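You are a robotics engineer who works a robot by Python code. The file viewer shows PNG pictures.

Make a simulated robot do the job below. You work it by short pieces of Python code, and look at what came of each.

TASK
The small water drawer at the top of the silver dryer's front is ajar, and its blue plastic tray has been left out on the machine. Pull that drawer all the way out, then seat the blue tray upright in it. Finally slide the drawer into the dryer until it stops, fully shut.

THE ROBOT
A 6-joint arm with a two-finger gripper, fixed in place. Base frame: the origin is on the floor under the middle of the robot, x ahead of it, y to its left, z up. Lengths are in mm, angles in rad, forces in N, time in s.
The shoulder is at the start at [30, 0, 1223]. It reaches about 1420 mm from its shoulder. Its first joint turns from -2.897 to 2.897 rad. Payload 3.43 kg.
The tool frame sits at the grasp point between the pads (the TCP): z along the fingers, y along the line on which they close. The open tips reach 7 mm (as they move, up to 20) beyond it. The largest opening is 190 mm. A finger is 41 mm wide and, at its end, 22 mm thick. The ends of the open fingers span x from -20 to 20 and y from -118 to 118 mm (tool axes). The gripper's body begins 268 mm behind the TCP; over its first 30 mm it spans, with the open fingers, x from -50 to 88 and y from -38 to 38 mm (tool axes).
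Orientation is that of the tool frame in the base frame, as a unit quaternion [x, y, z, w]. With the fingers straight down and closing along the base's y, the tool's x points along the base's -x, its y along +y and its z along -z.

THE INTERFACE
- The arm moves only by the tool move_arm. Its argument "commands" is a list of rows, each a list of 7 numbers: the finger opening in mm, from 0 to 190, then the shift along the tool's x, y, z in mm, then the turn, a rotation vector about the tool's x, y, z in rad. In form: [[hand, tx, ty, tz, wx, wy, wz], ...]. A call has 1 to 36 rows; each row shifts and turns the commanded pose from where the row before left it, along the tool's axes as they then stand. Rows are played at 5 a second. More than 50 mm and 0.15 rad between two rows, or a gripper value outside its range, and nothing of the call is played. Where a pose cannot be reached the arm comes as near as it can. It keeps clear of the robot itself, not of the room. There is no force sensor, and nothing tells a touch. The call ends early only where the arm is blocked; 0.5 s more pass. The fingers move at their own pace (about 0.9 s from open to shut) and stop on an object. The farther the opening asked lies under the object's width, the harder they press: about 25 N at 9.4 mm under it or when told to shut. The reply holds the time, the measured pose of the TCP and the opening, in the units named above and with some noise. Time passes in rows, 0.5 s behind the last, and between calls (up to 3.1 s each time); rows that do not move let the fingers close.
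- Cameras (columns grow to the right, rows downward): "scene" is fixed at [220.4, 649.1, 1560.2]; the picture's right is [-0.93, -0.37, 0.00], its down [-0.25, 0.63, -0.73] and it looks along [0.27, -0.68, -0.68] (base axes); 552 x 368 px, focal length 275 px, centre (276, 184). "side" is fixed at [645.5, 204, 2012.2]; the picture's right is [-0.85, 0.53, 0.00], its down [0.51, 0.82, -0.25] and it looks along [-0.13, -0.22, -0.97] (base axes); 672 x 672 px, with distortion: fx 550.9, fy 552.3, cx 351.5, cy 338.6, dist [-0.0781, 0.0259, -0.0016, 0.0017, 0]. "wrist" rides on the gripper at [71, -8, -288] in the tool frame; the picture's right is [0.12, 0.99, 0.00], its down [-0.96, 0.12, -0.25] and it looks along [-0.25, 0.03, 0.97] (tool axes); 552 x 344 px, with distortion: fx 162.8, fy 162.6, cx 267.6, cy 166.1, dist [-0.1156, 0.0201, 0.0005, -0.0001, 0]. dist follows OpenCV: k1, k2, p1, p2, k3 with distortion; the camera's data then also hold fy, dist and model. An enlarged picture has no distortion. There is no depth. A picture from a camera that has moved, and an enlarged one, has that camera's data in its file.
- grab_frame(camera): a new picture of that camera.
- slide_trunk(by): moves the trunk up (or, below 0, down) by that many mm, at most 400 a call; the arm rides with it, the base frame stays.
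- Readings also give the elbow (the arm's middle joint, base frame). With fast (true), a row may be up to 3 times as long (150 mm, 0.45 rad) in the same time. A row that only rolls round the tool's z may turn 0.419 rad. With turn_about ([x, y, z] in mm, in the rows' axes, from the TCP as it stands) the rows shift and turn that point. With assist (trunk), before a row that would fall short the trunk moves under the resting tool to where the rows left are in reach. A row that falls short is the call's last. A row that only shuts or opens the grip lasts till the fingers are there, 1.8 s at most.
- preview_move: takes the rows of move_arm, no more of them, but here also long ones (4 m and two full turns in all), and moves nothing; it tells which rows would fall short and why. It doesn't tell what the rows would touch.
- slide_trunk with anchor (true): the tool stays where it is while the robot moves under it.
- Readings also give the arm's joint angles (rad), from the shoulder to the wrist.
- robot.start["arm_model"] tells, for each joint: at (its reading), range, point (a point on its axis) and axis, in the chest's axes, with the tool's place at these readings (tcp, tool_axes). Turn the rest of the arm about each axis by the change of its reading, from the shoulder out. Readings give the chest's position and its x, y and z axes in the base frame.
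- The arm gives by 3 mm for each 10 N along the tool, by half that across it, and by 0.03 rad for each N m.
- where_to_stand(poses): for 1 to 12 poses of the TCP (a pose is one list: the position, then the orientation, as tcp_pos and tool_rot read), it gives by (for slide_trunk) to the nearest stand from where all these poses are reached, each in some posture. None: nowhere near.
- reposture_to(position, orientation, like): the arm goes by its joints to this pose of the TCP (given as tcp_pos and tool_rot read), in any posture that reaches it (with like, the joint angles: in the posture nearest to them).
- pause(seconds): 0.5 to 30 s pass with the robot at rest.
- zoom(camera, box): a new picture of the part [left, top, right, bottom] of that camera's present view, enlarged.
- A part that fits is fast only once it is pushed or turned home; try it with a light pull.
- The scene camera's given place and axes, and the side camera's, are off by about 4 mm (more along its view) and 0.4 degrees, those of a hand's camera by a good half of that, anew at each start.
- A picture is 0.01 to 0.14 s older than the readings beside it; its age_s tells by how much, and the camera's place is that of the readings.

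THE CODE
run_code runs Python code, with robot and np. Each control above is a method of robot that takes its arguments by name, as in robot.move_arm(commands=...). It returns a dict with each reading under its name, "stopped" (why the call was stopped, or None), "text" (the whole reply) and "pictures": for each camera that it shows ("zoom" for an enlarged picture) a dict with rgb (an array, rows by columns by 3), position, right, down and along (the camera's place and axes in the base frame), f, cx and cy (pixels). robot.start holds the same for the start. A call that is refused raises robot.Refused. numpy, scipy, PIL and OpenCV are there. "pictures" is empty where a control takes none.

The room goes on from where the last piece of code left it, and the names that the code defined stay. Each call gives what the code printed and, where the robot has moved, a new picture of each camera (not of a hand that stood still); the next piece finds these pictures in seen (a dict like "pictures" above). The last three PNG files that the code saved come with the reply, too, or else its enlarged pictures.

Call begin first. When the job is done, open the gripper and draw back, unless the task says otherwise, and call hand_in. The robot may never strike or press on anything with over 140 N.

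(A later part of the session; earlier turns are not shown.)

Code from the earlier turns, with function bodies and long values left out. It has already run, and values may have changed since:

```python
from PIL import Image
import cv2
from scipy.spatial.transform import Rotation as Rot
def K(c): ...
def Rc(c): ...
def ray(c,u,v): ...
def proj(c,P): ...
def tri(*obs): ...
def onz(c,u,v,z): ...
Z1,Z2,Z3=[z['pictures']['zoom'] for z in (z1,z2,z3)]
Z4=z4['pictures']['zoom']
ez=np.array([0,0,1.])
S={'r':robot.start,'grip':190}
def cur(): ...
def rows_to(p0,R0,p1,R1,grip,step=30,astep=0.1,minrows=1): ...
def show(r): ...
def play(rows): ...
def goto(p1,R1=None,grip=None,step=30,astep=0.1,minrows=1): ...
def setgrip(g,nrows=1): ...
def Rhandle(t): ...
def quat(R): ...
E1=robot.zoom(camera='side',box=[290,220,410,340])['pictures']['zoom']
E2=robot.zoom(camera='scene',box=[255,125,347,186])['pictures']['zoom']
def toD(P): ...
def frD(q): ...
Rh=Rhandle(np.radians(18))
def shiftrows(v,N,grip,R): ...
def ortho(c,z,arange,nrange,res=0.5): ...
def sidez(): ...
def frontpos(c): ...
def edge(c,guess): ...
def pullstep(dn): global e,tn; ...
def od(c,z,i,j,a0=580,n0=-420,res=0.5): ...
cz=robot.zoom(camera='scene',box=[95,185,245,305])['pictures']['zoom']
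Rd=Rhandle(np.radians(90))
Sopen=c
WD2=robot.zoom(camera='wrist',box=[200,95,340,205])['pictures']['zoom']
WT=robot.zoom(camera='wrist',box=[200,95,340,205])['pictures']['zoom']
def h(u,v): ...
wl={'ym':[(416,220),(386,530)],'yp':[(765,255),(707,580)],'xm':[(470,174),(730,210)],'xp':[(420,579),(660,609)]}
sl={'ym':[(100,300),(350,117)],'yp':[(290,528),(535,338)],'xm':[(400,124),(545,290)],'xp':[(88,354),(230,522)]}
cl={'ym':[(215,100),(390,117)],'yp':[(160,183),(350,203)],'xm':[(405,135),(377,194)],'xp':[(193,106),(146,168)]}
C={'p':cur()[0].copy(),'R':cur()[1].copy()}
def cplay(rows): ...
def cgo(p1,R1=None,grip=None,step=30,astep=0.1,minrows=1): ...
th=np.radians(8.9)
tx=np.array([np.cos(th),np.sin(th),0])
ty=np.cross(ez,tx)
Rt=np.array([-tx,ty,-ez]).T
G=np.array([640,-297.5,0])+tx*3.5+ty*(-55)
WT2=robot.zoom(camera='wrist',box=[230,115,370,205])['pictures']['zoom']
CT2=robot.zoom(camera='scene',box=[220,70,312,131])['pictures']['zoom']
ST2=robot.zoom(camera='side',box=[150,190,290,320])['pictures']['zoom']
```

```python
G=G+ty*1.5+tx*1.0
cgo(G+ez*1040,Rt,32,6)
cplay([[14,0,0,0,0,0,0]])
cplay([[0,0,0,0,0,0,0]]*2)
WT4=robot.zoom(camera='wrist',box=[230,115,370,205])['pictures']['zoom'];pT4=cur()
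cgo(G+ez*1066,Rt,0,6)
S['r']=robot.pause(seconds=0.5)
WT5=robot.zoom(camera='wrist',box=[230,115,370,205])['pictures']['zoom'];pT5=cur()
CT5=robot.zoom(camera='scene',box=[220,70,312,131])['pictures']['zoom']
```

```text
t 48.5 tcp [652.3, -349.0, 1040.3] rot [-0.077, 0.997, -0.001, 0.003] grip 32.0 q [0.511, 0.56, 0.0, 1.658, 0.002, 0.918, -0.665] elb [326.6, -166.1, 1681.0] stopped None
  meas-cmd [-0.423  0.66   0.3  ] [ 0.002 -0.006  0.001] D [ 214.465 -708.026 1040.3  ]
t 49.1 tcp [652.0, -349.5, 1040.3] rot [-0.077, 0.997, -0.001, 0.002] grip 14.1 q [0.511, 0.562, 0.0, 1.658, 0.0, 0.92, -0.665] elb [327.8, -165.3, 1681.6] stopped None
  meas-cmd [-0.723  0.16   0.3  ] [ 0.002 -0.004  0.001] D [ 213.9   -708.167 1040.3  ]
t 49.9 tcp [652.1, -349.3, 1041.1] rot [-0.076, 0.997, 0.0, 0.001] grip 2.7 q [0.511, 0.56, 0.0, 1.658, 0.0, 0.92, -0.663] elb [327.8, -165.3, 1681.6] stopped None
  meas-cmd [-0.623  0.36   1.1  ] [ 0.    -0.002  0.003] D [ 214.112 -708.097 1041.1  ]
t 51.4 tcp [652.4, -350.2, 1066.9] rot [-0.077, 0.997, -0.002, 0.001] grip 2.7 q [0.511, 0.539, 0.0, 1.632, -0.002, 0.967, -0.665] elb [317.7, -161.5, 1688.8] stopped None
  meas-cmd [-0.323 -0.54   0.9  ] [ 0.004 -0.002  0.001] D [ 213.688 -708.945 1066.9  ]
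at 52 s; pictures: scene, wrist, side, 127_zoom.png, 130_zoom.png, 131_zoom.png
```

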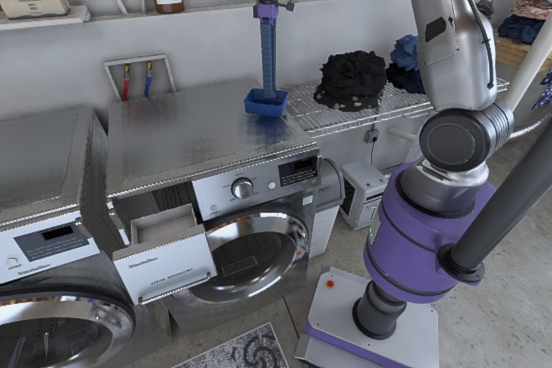

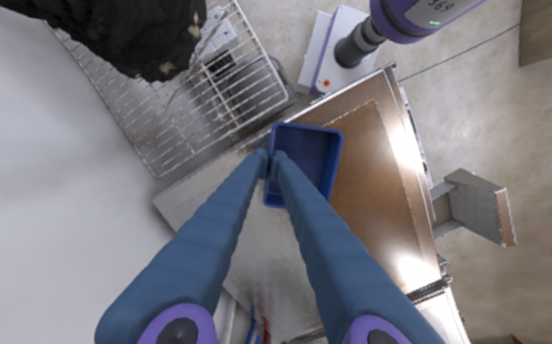

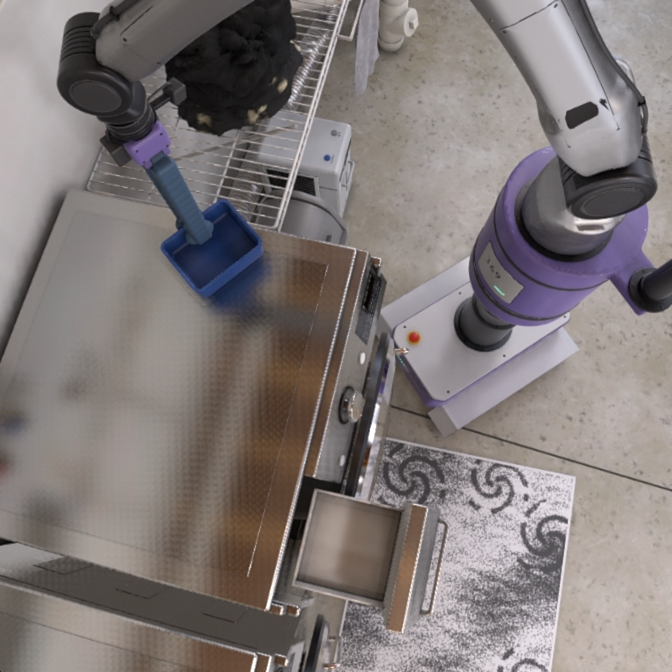

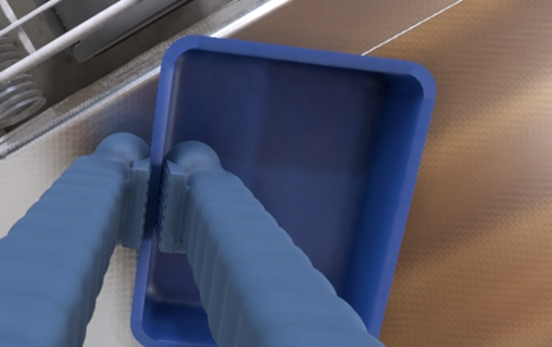

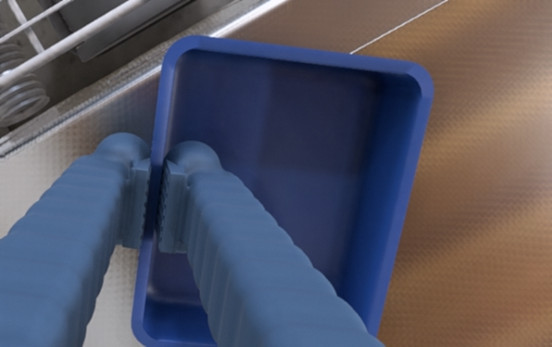

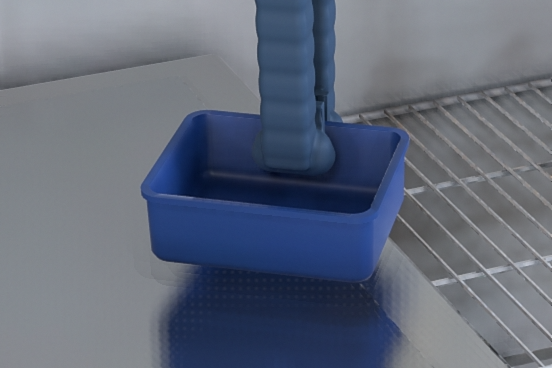

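```python
cgo(G+ez*1120,Rt,0,15)
cgo(frD([720,-338,1120]),Rd,0,22,0.05)
cgo(frD([720,-338,1060]),Rd,0,12)
S['r']=robot.pause(seconds=0.5);show(S['r'])
def looks():
    w=robot.zoom(camera='wrist',box=[220,105,370,215])['pictures']['zoom']
    Image.fromarray(w['rgb']).resize((1104,688),Image.BICUBIC).save('w.png')
    c_=robot.zoom(camera='scene',box=[95,160,245,280])['pictures']['zoom'];Image.fromarray(c_['rgb']).resize((1104,736),Image.BICUBIC).save('c.png')
    s=sidez();Image.fromarray(s['rgb']).save('s.png')
    return w,c_,s
L1=looks();pL1=cur()
```

```text
t 53.1 tcp [652.2, -349.3, 1121.1] rot [-0.077, 0.997, -0.002, 0.001] grip 2.7 q [0.511, 0.496, 0.0, 1.573, -0.002, 1.07, -0.663] elb [303.4, -150.7, 1704.5] stopped None
  meas-cmd [-0.523  0.36   1.1  ] [ 0.004 -0.002  0.001] D [ 214.183 -708.167 1121.1  ]
t 59.5 tcp [746.2, 271.8, 1121.3] rot [-0.382, 0.924, 0.002, 0.003] grip 2.7 q [-0.36, 0.585, 0.0, 1.408, 0.003, 1.141, -0.426] elb [357.6, 125.9, 1674.4] stopped None
  meas-cmd [-1.919  1.685  1.3  ] [-0.001 -0.007  0.001] D [ 719.835 -335.451 1121.3  ]
t 61.1 tcp [748.5, 270.5, 1061.9] rot [-0.382, 0.924, 0.002, 0.001] grip 2.7 q [-0.358, 0.628, 0.0, 1.475, 0.003, 1.033, -0.428] elb [377.9, 132.0, 1656.5] stopped None
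  meas-cmd [0.381 0.385 1.9  ] [-0.003 -0.003  0.001] D [ 720.542 -337.997 1061.9  ]
t 61.6 tcp [748.5, 270.4, 1061.9] rot [-0.382, 0.924, 0.002, 0.001] grip 2.7 q [-0.358, 0.628, 0.0, 1.475, 0.003, 1.035, -0.428] elb [377.9, 132.0, 1656.5] stopped None
at 62 s; pictures: scene, wrist, side, w.png, c.png, s.png
```

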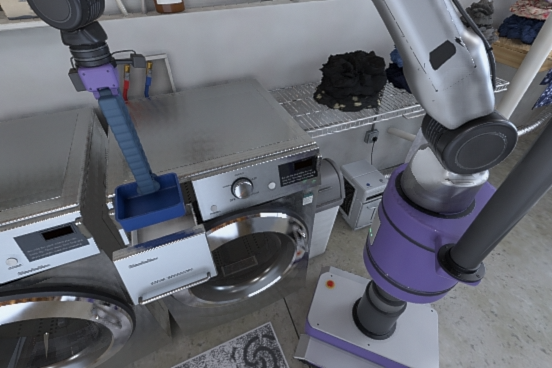

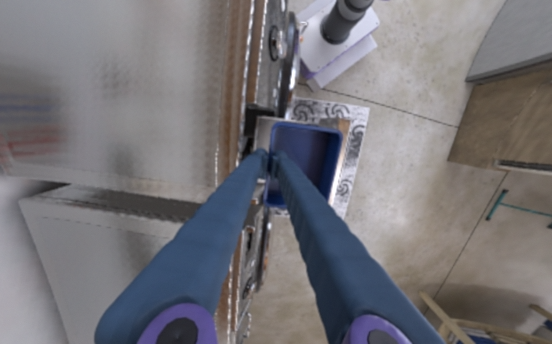

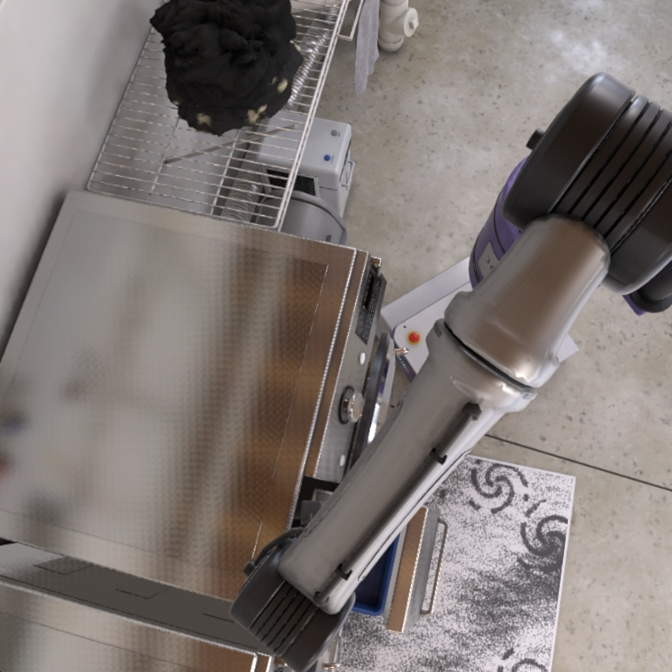

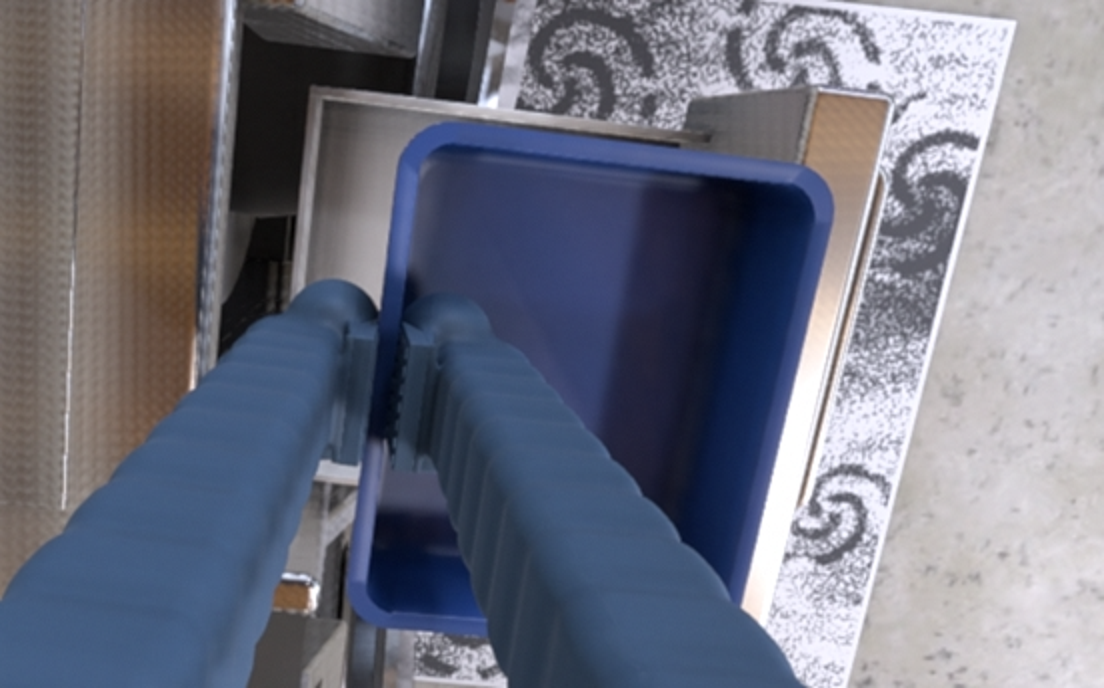

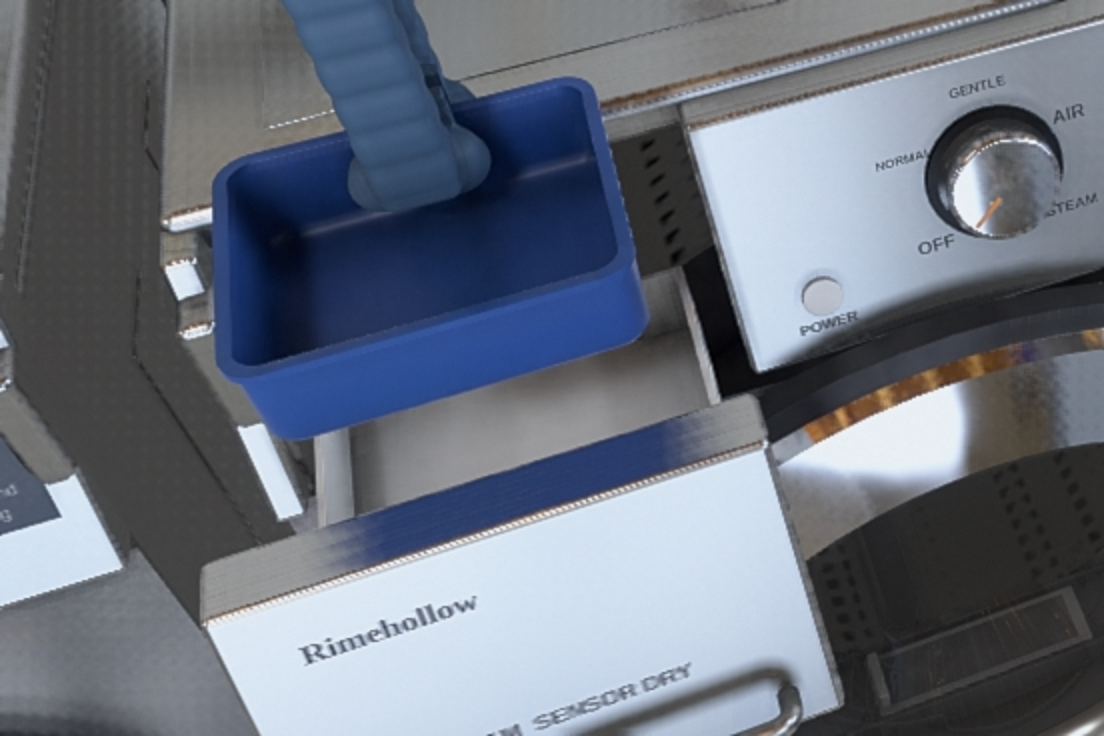

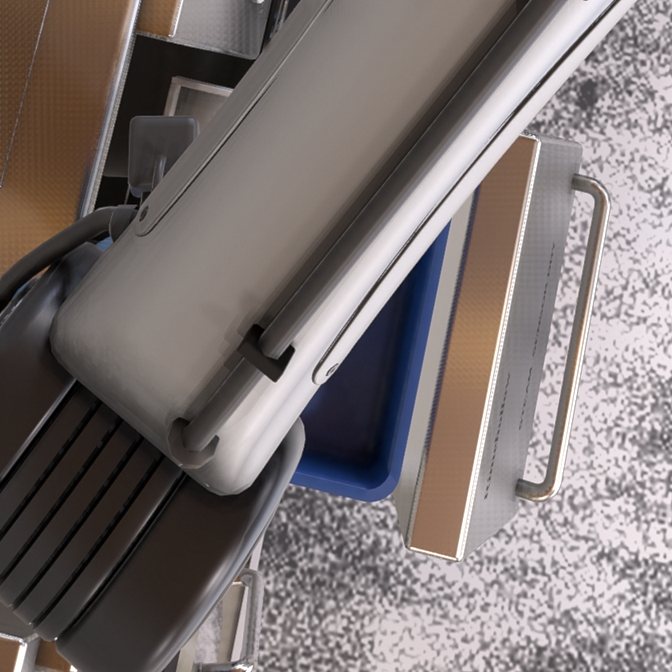

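```python
w,c_,s=L1
zt=1061.9+9
print('wrist tray');
for nm,q in [('xm1',(470,122)),('xm2',(780,164)),('xp',(440,633)),('ym1',(397,180)),('ym2',(352,570)),('yp1',(830,230)),('yp2',(745,600))]:
    print(nm,toD(onz(w,*h(*q),zt)))
print('wrist drawer')
for nm,q,z in [('backR',(310,86),895),('frontR',(712,133),895),('left wall outer',(335,484),895),('panel back top',(812,87),988)]:
    print(nm,toD(onz(w,*h(*q),z)))
print('side tray')
for nm,q in [('yp1',(449,230)),('yp2',(400,465)),('xp1',(365,501)),('xp2',(295,484))]:
    print(nm,toD(onz(s,*q,zt-3)))
print('scene tray')
for nm,q in [('xm1',(598,100)),('xm2',(634,245)),('xp1',(212,190)),('xp2',(216,355)),('ym1',(250,155)),('ym2',(550,79)),('yp1',(270,372)),('yp2',(600,279))]:
    print(nm,toD(onz(c_,*h(*q),zt-1)))
print('scene drawer',toD(onz(c_,*h(682,266),895)),toD(onz(c_,*h(317,500),895)),toD(onz(c_,*h(500,473),988)))
```

```text
wrist tray
xm1 [ 639.865 -320.869 1070.9  ]
xm2 [ 640.734 -233.267 1070.9  ]
xp [ 795.547 -307.799 1070.9  ]
ym1 [ 657.817 -338.922 1070.9  ]
ym2 [ 777.294 -337.95  1070.9  ]
yp1 [ 656.95  -215.051 1070.9  ]
yp2 [ 772.861 -214.227 1070.9  ]
wrist drawer
backR [ 628.279 -377.442  895.   ]
frontR [ 626.791 -194.19   895.   ]
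left wall outer [ 815.094 -345.645  895.   ]
panel back top [ 611.191 -193.617  988.   ]
side tray
yp1 [ 664.014 -216.213 1067.9  ]
yp2 [ 775.53  -216.921 1067.9  ]
xp1 [ 795.082 -230.025 1067.9  ]
xp2 [ 795.569 -264.857 1067.9  ]
scene tray
xm1 [ 637.342 -316.964 1069.9  ]
xm2 [ 637.825 -220.613 1069.9  ]
xp1 [ 793.744 -322.622 1069.9  ]
xp2 [ 792.491 -224.81  1069.9  ]
ym1 [ 778.863 -339.448 1069.9  ]
ym2 [ 654.835 -340.069 1069.9  ]
yp1 [ 773.977 -207.801 1069.9  ]
yp2 [ 653.297 -207.056 1069.9  ]
scene drawer [ 624.927 -381.219  895.   ] [ 812.242 -297.074  895.   ] [ 714.662 -197.488  988.   ]
at 62 s; pictures: none, as the robot has not moved
```

```python
cgo(frD([722.5,-336,1040]),Rd,0,10)
cgo(frD([722.5,-336,948]),Rd,0,10)
S['r']=robot.pause(seconds=0.5);show(S['r'])
L2=looks();pL2=cur()
```

```text
t 62.5 tcp [748.4, 275.7, 1040.5] rot [-0.382, 0.924, 0.002, 0.001] grip 2.7 q [-0.365, 0.646, 0.0, 1.492, 0.002, 1.0, -0.422] elb [386.8, 136.1, 1654.9] stopped None
  meas-cmd [-0.073  2.403  0.5  ] [-0.003 -0.003  0.001] D [ 724.148 -334.249 1040.5  ]
t 64.9 tcp [747.9, 273.9, 948.2] rot [-0.382, 0.924, 0.002, 0.001] grip 2.7 q [-0.365, 0.731, 0.0, 1.564, 0.003, 0.843, -0.422] elb [416.5, 148.4, 1615.6] stopped None
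  meas-cmd [-0.573  0.603  0.2  ] [-0.003 -0.003  0.001] D [ 722.522 -335.169  948.2  ]
t 65.4 tcp [747.9, 273.6, 949.2] rot [-0.382, 0.924, 0.002, 0.001] grip 2.7 q [-0.365, 0.733, 0.0, 1.564, 0.003, 0.843, -0.422] elb [416.5, 148.4, 1615.6] stopped None
at 65 s; pictures: scene, wrist, side, w.png, c.png, s.png
```

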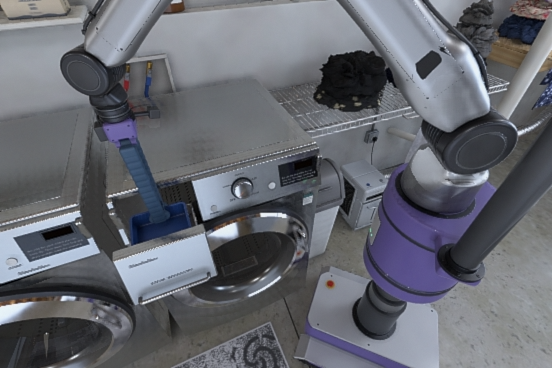

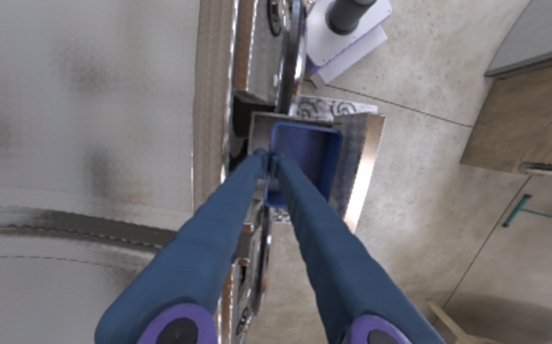

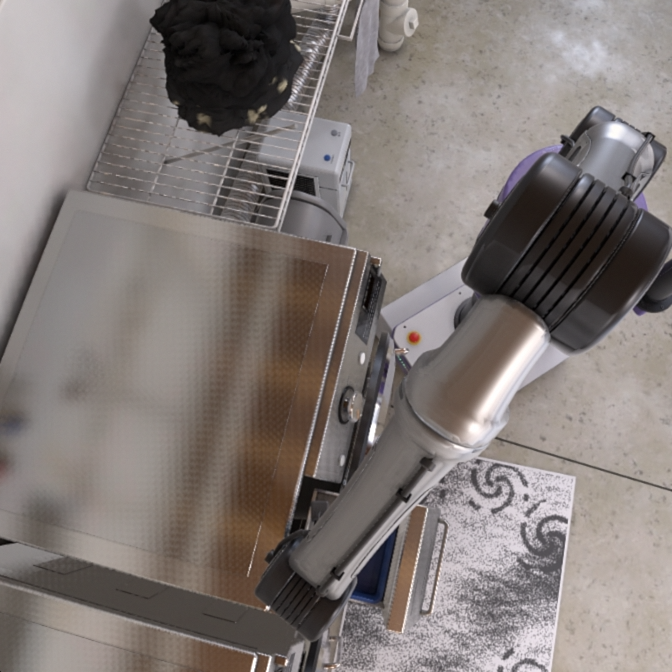

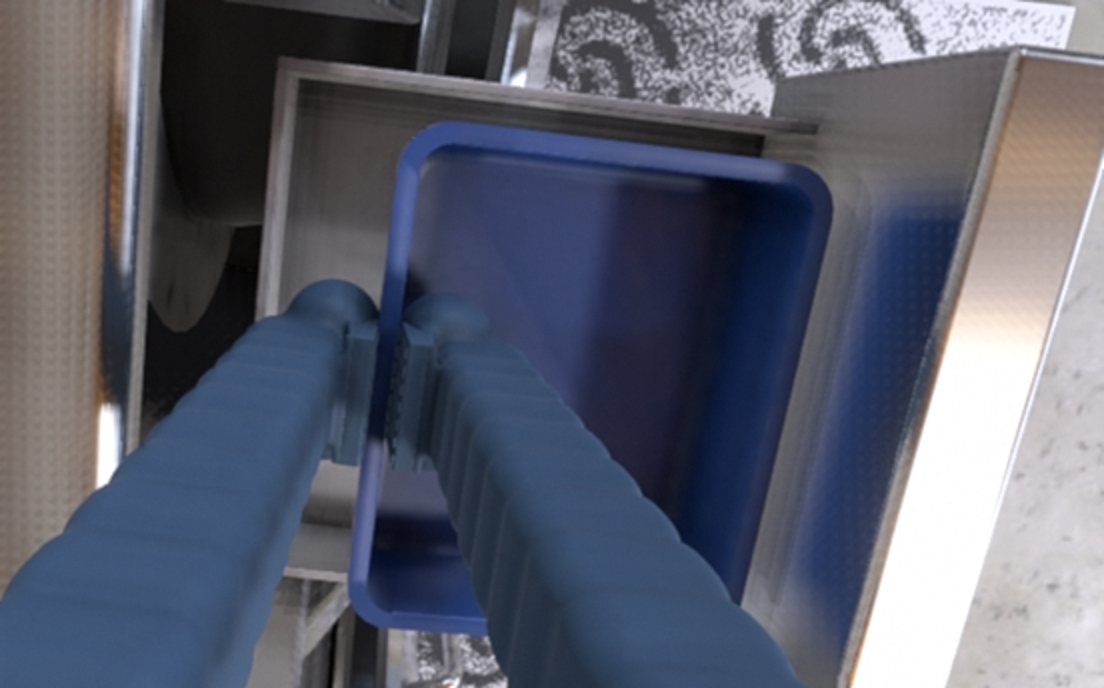

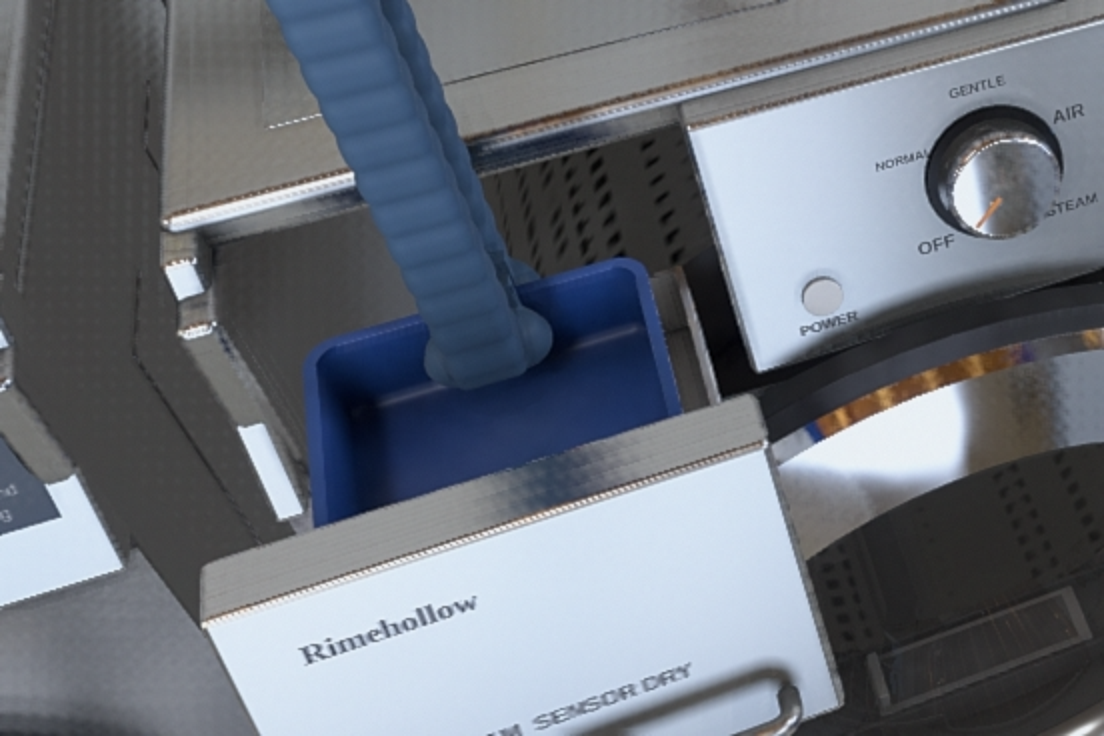

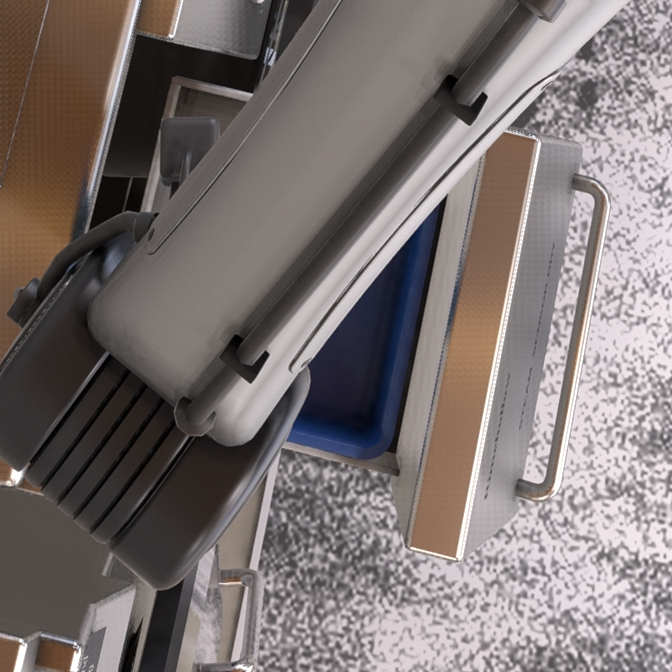

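```python
w=L2[0]
print(toD(onz(w,*h(320,570),895)),[toD(onz(w,*h(325,524),z)) for z in (845,850,855,860)])
print(toD(tri((w,*h(279,57)),(WD2,*h(358,130)),(L1[0],*h(310,86)),(cz,340,58))[0]))
def trayedge():
    w=robot.zoom(camera='wrist',box=[220,105,370,215])['pictures']['zoom']
    im=w['rgb'].astype(float);b=im[...,2]-im[...,0]
    out=[]
    for row in (120,170,220):
        pr=b[row-6:row+6].mean(0);g=np.gradient(cv2.GaussianBlur(pr.reshape(-1,1),(1,7),1.2).ravel())
        lo=int(415-(row-120)*0.225)-12;i=lo+np.argmin(g[lo:lo+24])
        out.append(round(i+0.5*(g[i-1]-g[i+1])/(g[i-1]-2*g[i]+g[i+1]),1))
    return out
print(trayedge())
cgo(frD([722,-336,905]),Rd,0,7);print(trayedge())
for z in (902,899,896):
    cgo(frD([722,-336,z]),Rd,0,3);print(z,trayedge())
L3=looks()
```

```text
[ 811.283 -346.294  895.   ] [array([ 813.306, -346.58 ,  845.   ]), array([ 811.205, -346.561,  850.   ]), array([ 809.103, -346.541,  855.   ]), array([ 807.002, -346.522,  860.   ])]
[ 627.53  -378.663  895.015]
[np.float64(413.0), np.float64(401.2), np.float64(389.3)]
t 67.3 tcp [746.3, 274.2, 906.8] rot [-0.382, 0.924, 0.002, 0.001] grip 2.7 q [-0.365, 0.775, 0.0, 1.588, 0.003, 0.775, -0.422] elb [433.9, 152.6, 1599.1] stopped None
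  meas-cmd [-1.819  1.257  1.8  ] [-0.003 -0.003  0.001] D [ 721.602 -333.825  906.8  ]
[np.float64(412.9), np.float64(401.1), np.float64(389.3)]
t 67.8 tcp [747.2, 274.0, 902.7] rot [-0.382, 0.924, 0.002, -0.001] grip 2.7 q [-0.363, 0.78, 0.0, 1.585, 0.005, 0.775, -0.424] elb [437.6, 154.2, 1596.7] stopped None
  meas-cmd [-0.919  1.057  0.7  ] [-0.004  0.     0.001] D [ 722.097 -334.603  902.7  ]
902 [np.float64(413.4), np.float64(401.5), np.float64(389.7)]
t 68.5 tcp [747.6, 274.6, 901.8] rot [-0.382, 0.924, 0.002, 0.001] grip 2.7 q [-0.363, 0.782, 0.0, 1.588, 0.005, 0.766, -0.424] elb [437.4, 154.1, 1594.9] stopped None
  meas-cmd [-0.519  1.657  2.8  ] [-0.003 -0.003  0.001] D [ 722.805 -334.462  901.8  ]
899 [np.float64(415.9), np.float64(404.0), np.float64(392.1)]
t 68.9 tcp [746.5, 274.1, 897.8] rot [-0.382, 0.924, 0.003, 0.0] grip 2.7 q [-0.365, 0.787, 0.0, 1.59, 0.005, 0.763, -0.424] elb [436.0, 155.6, 1596.9] stopped None
  meas-cmd [-1.619  1.157  1.8  ] [-0.006 -0.002  0.001] D [ 721.673 -334.037  897.8  ]
896 [np.float64(417.1), np.float64(405.3), np.float64(393.4)]
at 69 s; pictures: scene, wrist, side, w.png, c.png, s.png
```

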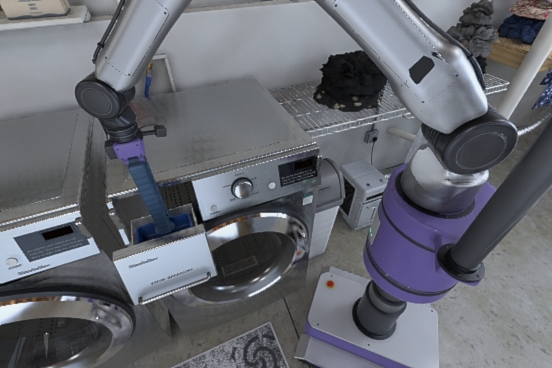

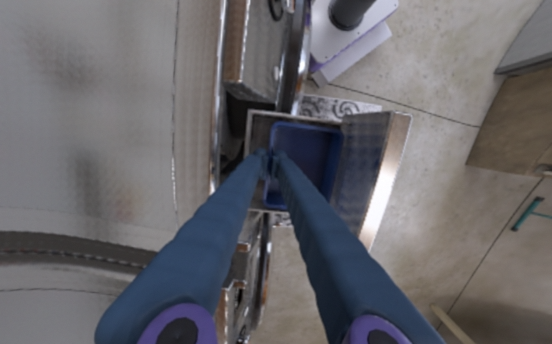

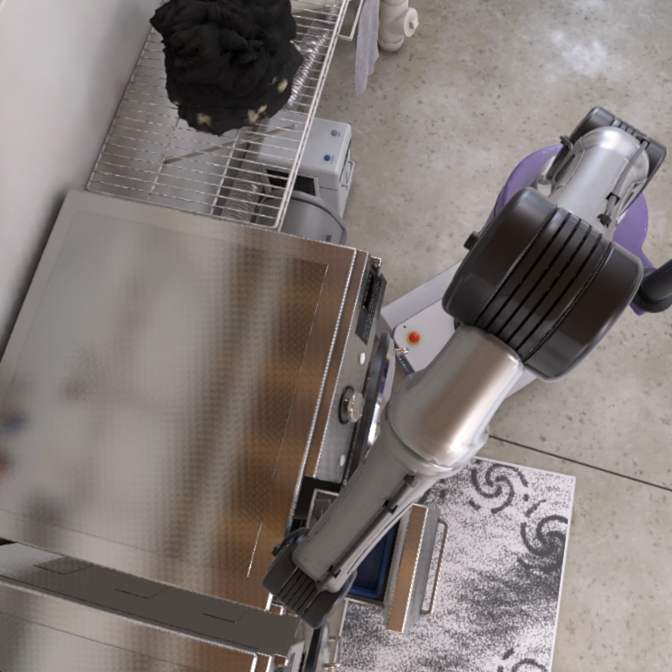

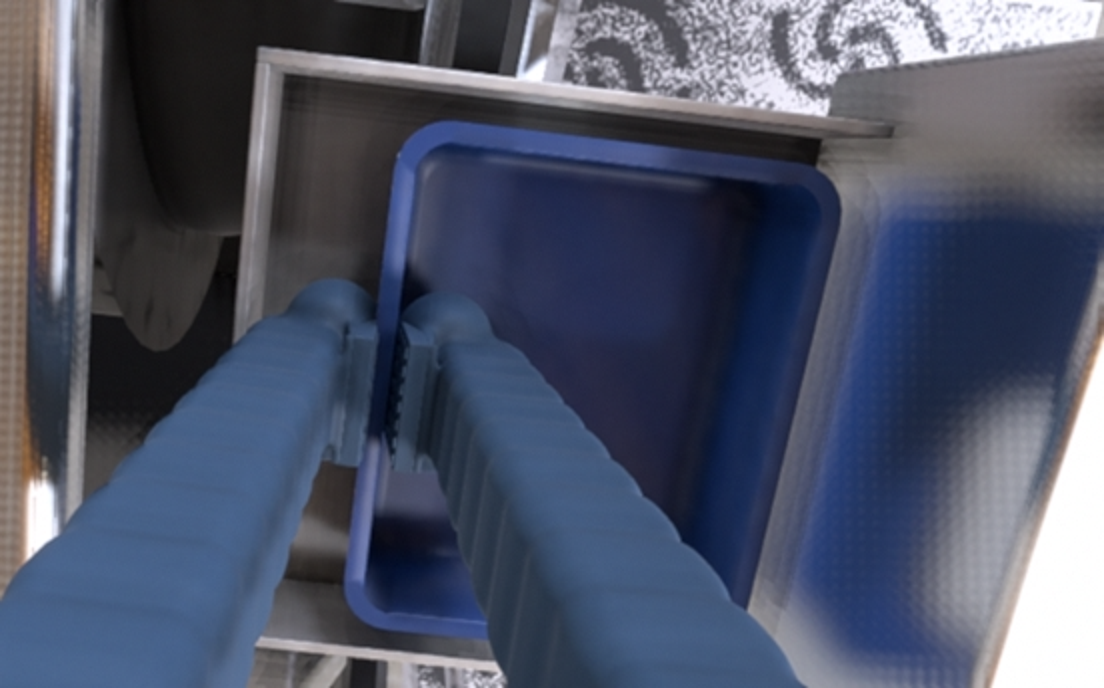

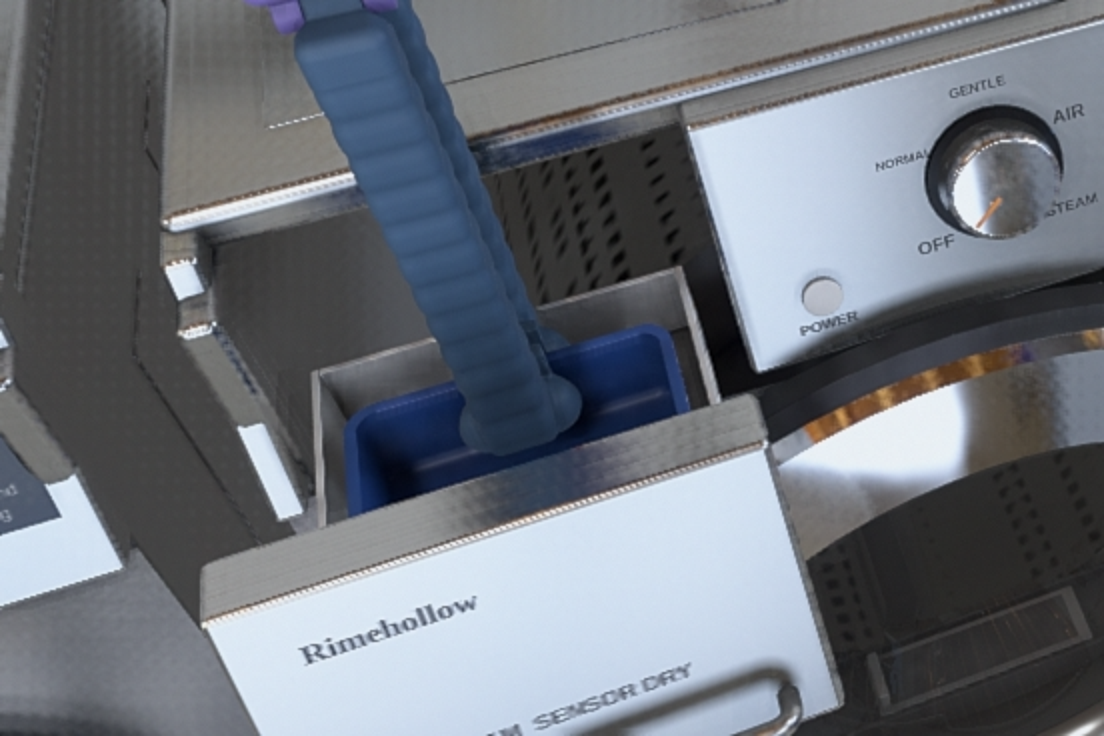

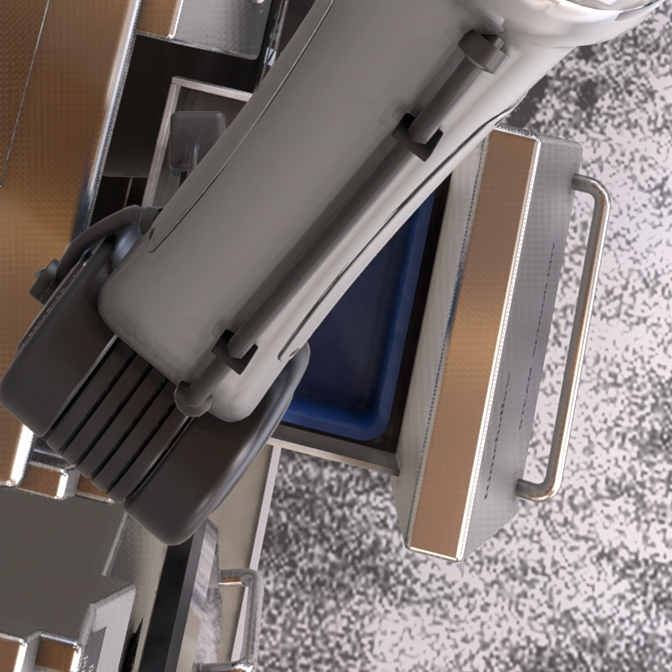

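```python
cplay([[18,0,0,0,0,0,0]]*2)
print(trayedge())
cgo(frD([722,-336,945]),Rd,18,7)
cgo(frD([722,-336,1080]),Rd,18,20)
cgo(frD([720,-288,1080]),Rd,190,20)
S['r']=robot.pause(seconds=0.5)
L4=looks()
```

```text
t 69.6 tcp [747.2, 273.3, 896.1] rot [-0.382, 0.924, 0.002, -0.001] grip 17.8 q [-0.363, 0.787, 0.0, 1.59, 0.005, 0.763, -0.424] elb [439.0, 154.0, 1594.9] stopped None
  meas-cmd [-0.919  0.357  0.1  ] [-0.004  0.     0.001] D [ 721.602 -335.098  896.1  ]
[np.float64(418.8), np.float64(406.8), np.float64(394.8)]
t 71.4 tcp [746.5, 273.7, 947.2] rot [-0.382, 0.924, 0.002, 0.001] grip 17.8 q [-0.363, 0.733, 0.0, 1.566, 0.005, 0.84, -0.424] elb [417.9, 145.3, 1617.7] stopped None
  meas-cmd [-1.619  0.757  2.2  ] [-0.003 -0.003  0.001] D [ 721.39 -334.32  947.2 ]
t 73.2 tcp [747.0, 272.1, 1080.8] rot [-0.382, 0.924, 0.002, 0.001] grip 17.8 q [-0.361, 0.613, 0.0, 1.454, 0.003, 1.072, -0.424] elb [370.1, 130.1, 1663.2] stopped None
  meas-cmd [-1.119 -0.843  0.8  ] [-0.003 -0.003  0.001] D [ 720.613 -335.805 1080.8  ]
t 74.2 tcp [710.8, 304.3, 1082.2] rot [-0.383, 0.924, -0.001, 0.002] grip 179.6 q [-0.424, 0.578, 0.0, 1.52, -0.003, 1.038, -0.36] elb [345.7, 142.1, 1676.6] stopped None
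  meas-cmd [-1.964 -1.17   2.2  ] [ 0.003 -0.003 -0.   ] D [ 717.784 -287.439 1082.2  ]
at 75 s; pictures: scene, wrist, side, w.png, c.png, s.png
```

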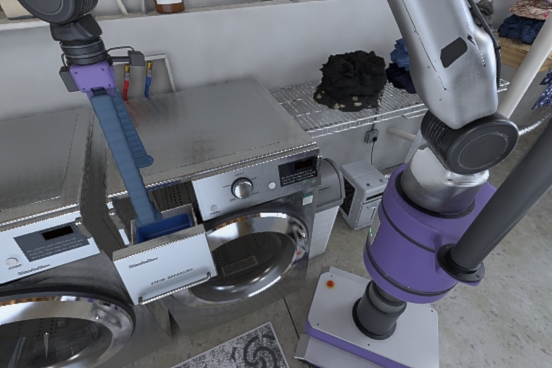

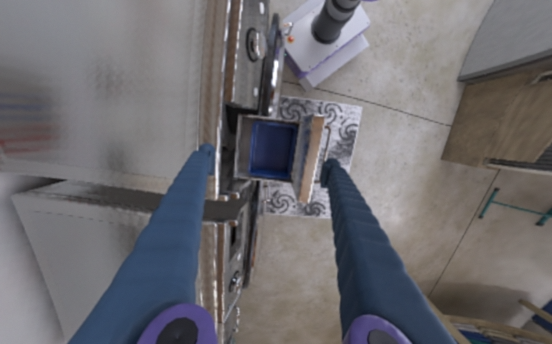

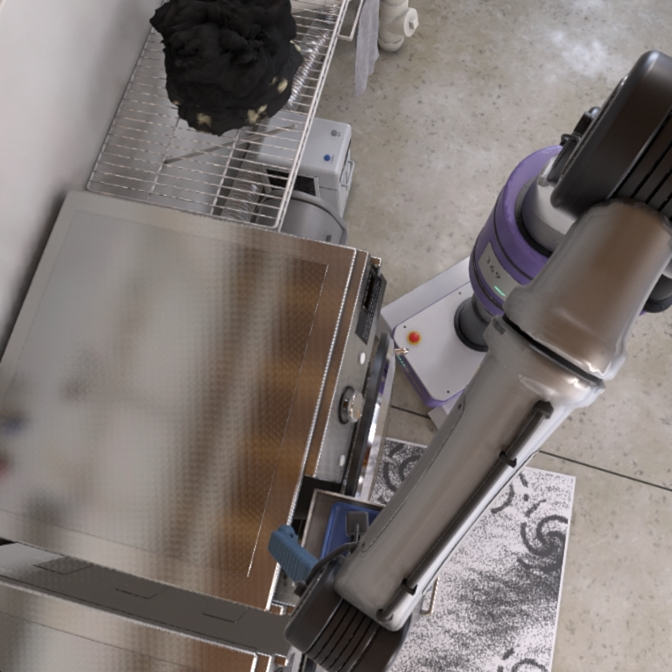

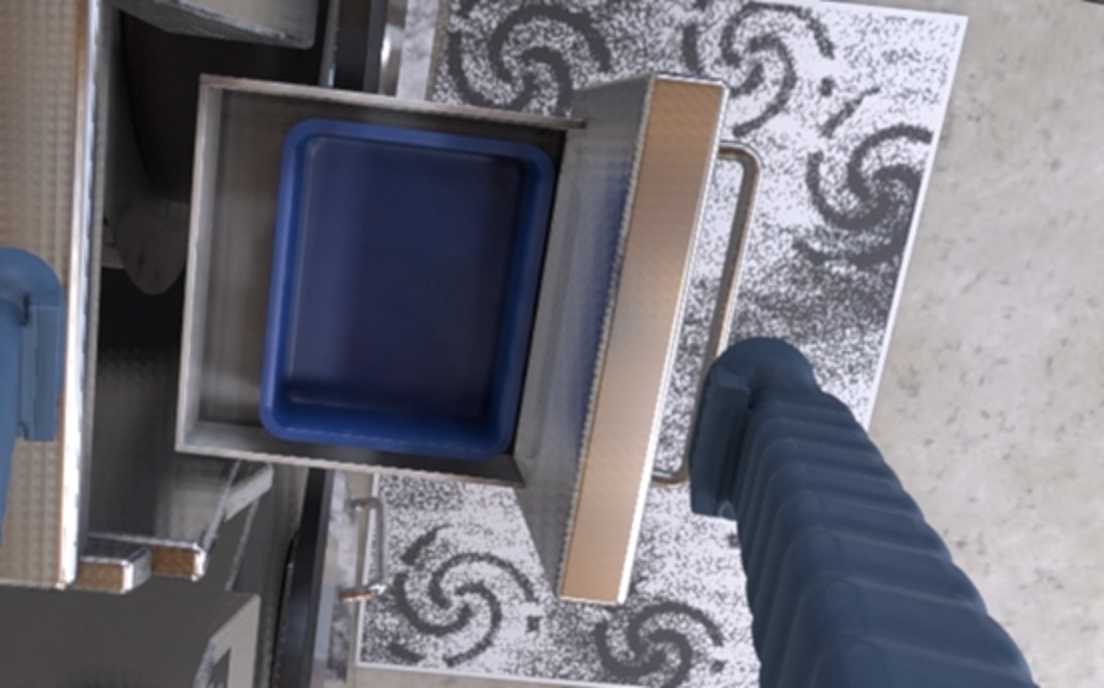

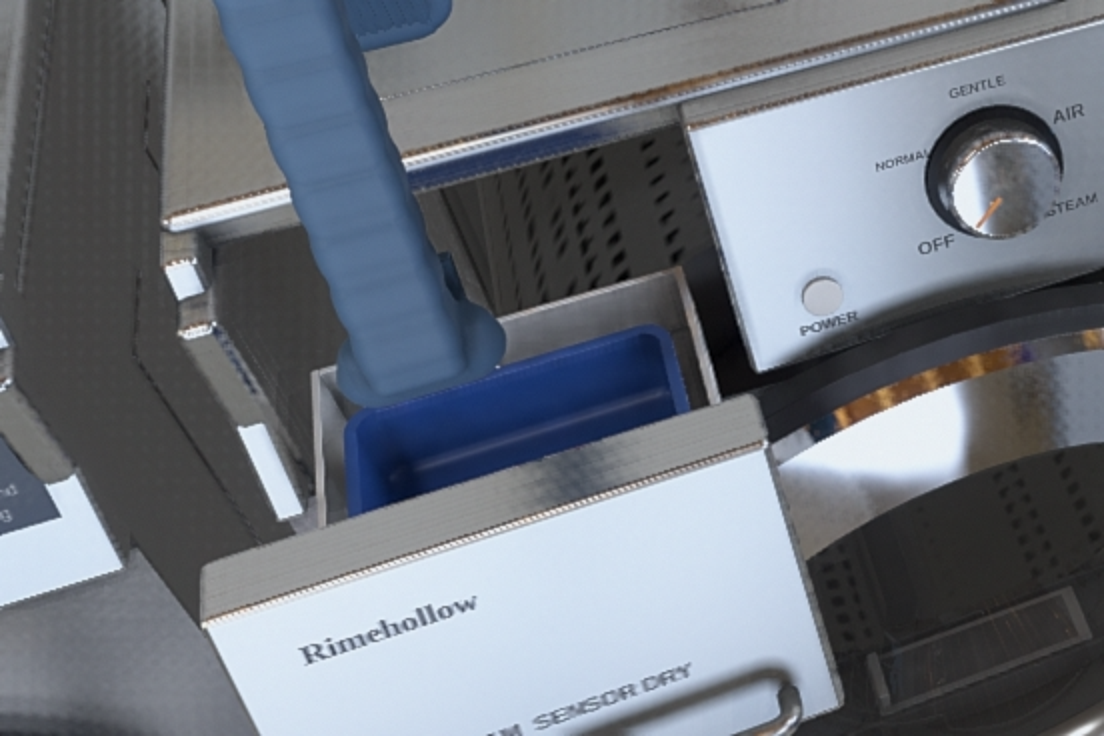

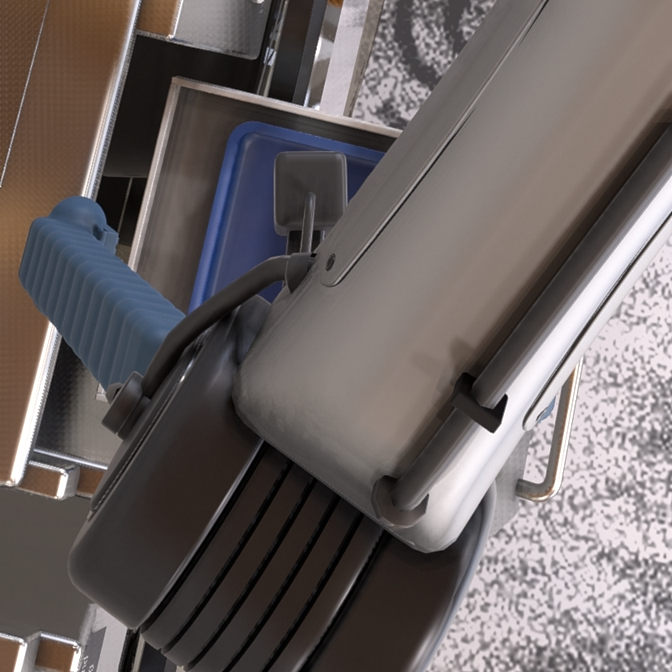

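```python
cgo(frD([720,-230,1150]),Rd,36,25)
cgo(frD([720,-20,1150]),Rhandle(np.radians(60)),36,30)
Hg=frD([721,-104.8,877.5])
cgo(Hg-Rh[:,2]*60,Rh,36,25)
cgo(Hg-Rh[:,2]*3,Rh,30,10)
S['r']=robot.pause(seconds=0.5);show(S['r']);print(toD(cur()[0]))
W6=robot.zoom(camera='wrist',box=[222,135,316,193])['pictures']['zoom']
c=sidez();print(edge(c,-171.5))
```

```text
t 76.1 tcp [670.1, 347.1, 1152.9] rot [-0.382, 0.924, -0.001, 0.0] grip 35.7 q [-0.499, 0.506, 0.0, 1.475, -0.003, 1.162, -0.284] elb [304.1, 150.3, 1701.0] stopped None
  meas-cmd [-1.651  0.618  2.9  ] [0.002 0.001 0.001] D [ 719.269 -228.395 1152.9  ]
t 78.3 tcp [520.9, 497.1, 1149.6] rot [-0.369, 0.892, -0.24, 0.1] grip 35.7 q [-1.082, 0.545, 0.0, 1.55, -0.529, 1.26, 0.517] elb [187.0, 295.6, 1685.9] stopped None
  meas-cmd [-2.359  2.125 -0.4  ] [ 0.003 -0.001  0.001] D [ 719.835  -16.829 1149.6  ]
t 81.6 tcp [542.6, 477.5, 898.3] rot [-0.309, 0.749, -0.542, 0.226] grip 35.7 q [-1.272, 1.201, 0.0, 1.449, -1.002, 1.506, 1.143] elb [191.4, 522.4, 1385.7] stopped None
  meas-cmd [-0.979  1.431  2.259] [-0.002 -0.001  0.003] D [721.32  -46.033 898.3  ]
t 83.3 tcp [581.9, 438.1, 881.4] rot [-0.309, 0.749, -0.542, 0.226] grip 29.6 q [-1.208, 1.206, 0.0, 1.511, -1.063, 1.447, 1.187] elb [222.1, 514.7, 1386.5] stopped None
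  meas-cmd [-0.011  0.363  2.973] [-0.002 -0.001  0.003] D [ 721.249 -101.682  881.4  ]
t 83.8 tcp [581.9, 438.1, 881.3] rot [-0.309, 0.749, -0.542, 0.226] grip 29.6 q [-1.208, 1.206, 0.0, 1.511, -1.063, 1.447, 1.187] elb [222.8, 513.0, 1383.3] stopped None
[ 721.249 -101.682  881.3  ]
-171.5
at 84 s; pictures: scene, wrist, side, 176_zoom.png, 177_zoom.png
```

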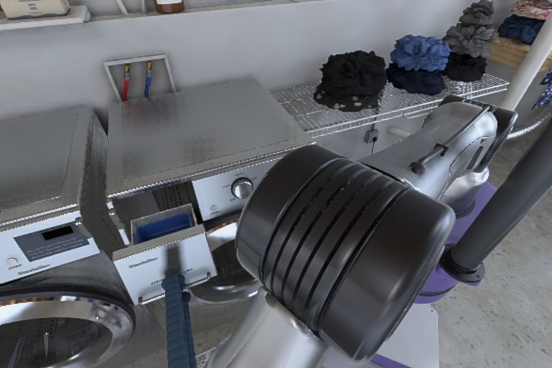

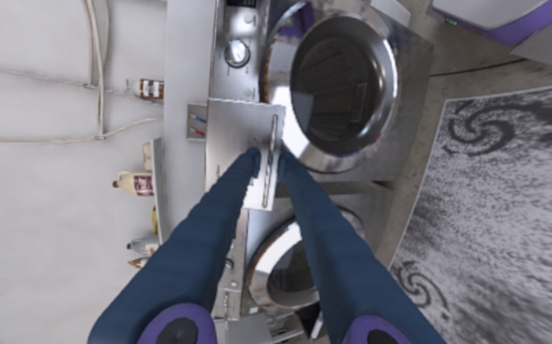

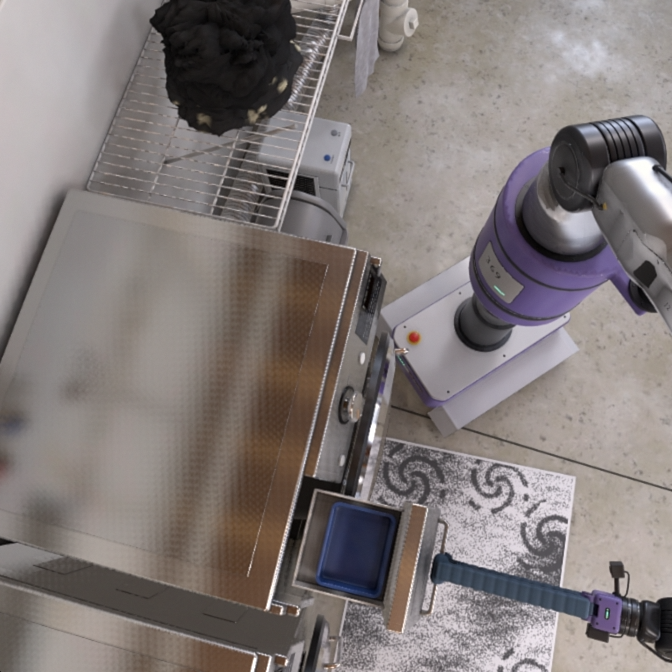

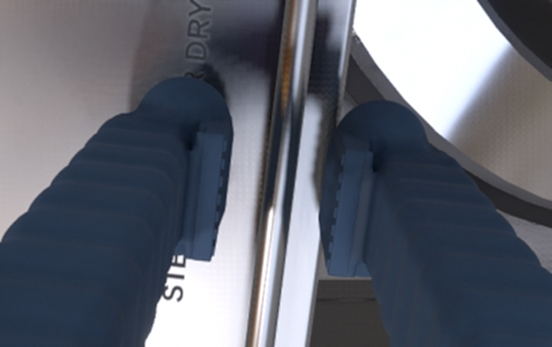

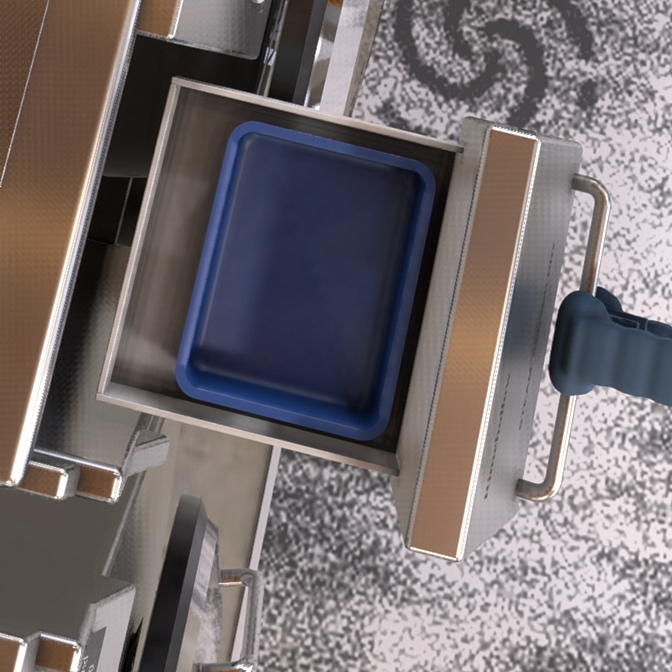

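```python
cgo(frD([721,-104,875.7]),Rh,30,5)
cplay([[0,0,0,0,0,0,0]]*2)
cgo(frD([721,-110,875.7]),Rh,0,3)
cgo(frD([721,-200,875.7]),Rh,0,7)
c=sidez();e=edge(c,-267);print(e)
Image.fromarray(ortho(c,987,(580,880),(-440,-140))).save('o1.png')
cgo(frD([721,-292,875.7]),Rh,0,7)
c=sidez();e=edge(c,-359);print(e)
Image.fromarray(ortho(c,987,(580,880),(-440,-140))).save('o2.png')
```

```text
t 84.5 tcp [583.0, 437.2, 878.2] rot [-0.309, 0.749, -0.542, 0.226] grip 29.6 q [-1.206, 1.21, 0.0, 1.511, -1.066, 1.445, 1.189] elb [226.4, 513.1, 1386.3] stopped None
  meas-cmd [-0.363  0.915  2.5  ] [-0.002 -0.001  0.003] D [ 721.39  -103.096  878.2  ]
t 85.5 tcp [582.8, 436.8, 879.0] rot [-0.31, 0.748, -0.543, 0.224] grip 9.9 q [-1.206, 1.208, 0.0, 1.513, -1.066, 1.443, 1.187] elb [225.9, 509.6, 1382.7] stopped None
  meas-cmd [-0.563  0.515  3.3  ] [-0.001  0.001 -0.001] D [ 720.966 -103.238  879.   ]
t 86.4 tcp [586.1, 433.0, 877.8] rot [-0.31, 0.748, -0.543, 0.224] grip 9.9 q [-1.201, 1.206, 0.0, 1.518, -1.07, 1.44, 1.189] elb [228.0, 509.1, 1384.6] stopped None
  meas-cmd [-1.506  0.958  2.1  ] [-0.001  0.001 -0.001] D [ 720.613 -108.258  877.8  ]
t 89.4 tcp [649.9, 367.9, 879.5] rot [-0.31, 0.748, -0.542, 0.226] grip 9.9 q [-1.087, 1.18, 0.0, 1.618, -1.185, 1.372, 1.237] elb [281.4, 482.9, 1400.8] stopped None
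  meas-cmd [-1.345 -0.503  3.8  ] [-0.002 -0.002  0.001] D [ 719.693 -199.404  879.5  ]
-266.75
t 92.6 tcp [713.5, 305.4, 877.6] rot [-0.311, 0.748, -0.542, 0.225] grip 9.9 q [-0.965, 1.164, 0.0, 1.681, -1.309, 1.319, 1.271] elb [337.2, 446.1, 1408.7] stopped None
  meas-cmd [-2.799  2.051  1.9  ] [-0.003 -0.002 -0.001] D [ 720.471 -288.57   877.6  ]
-358.25
at 93 s; pictures: scene, wrist, side, o1.png, o2.png
```

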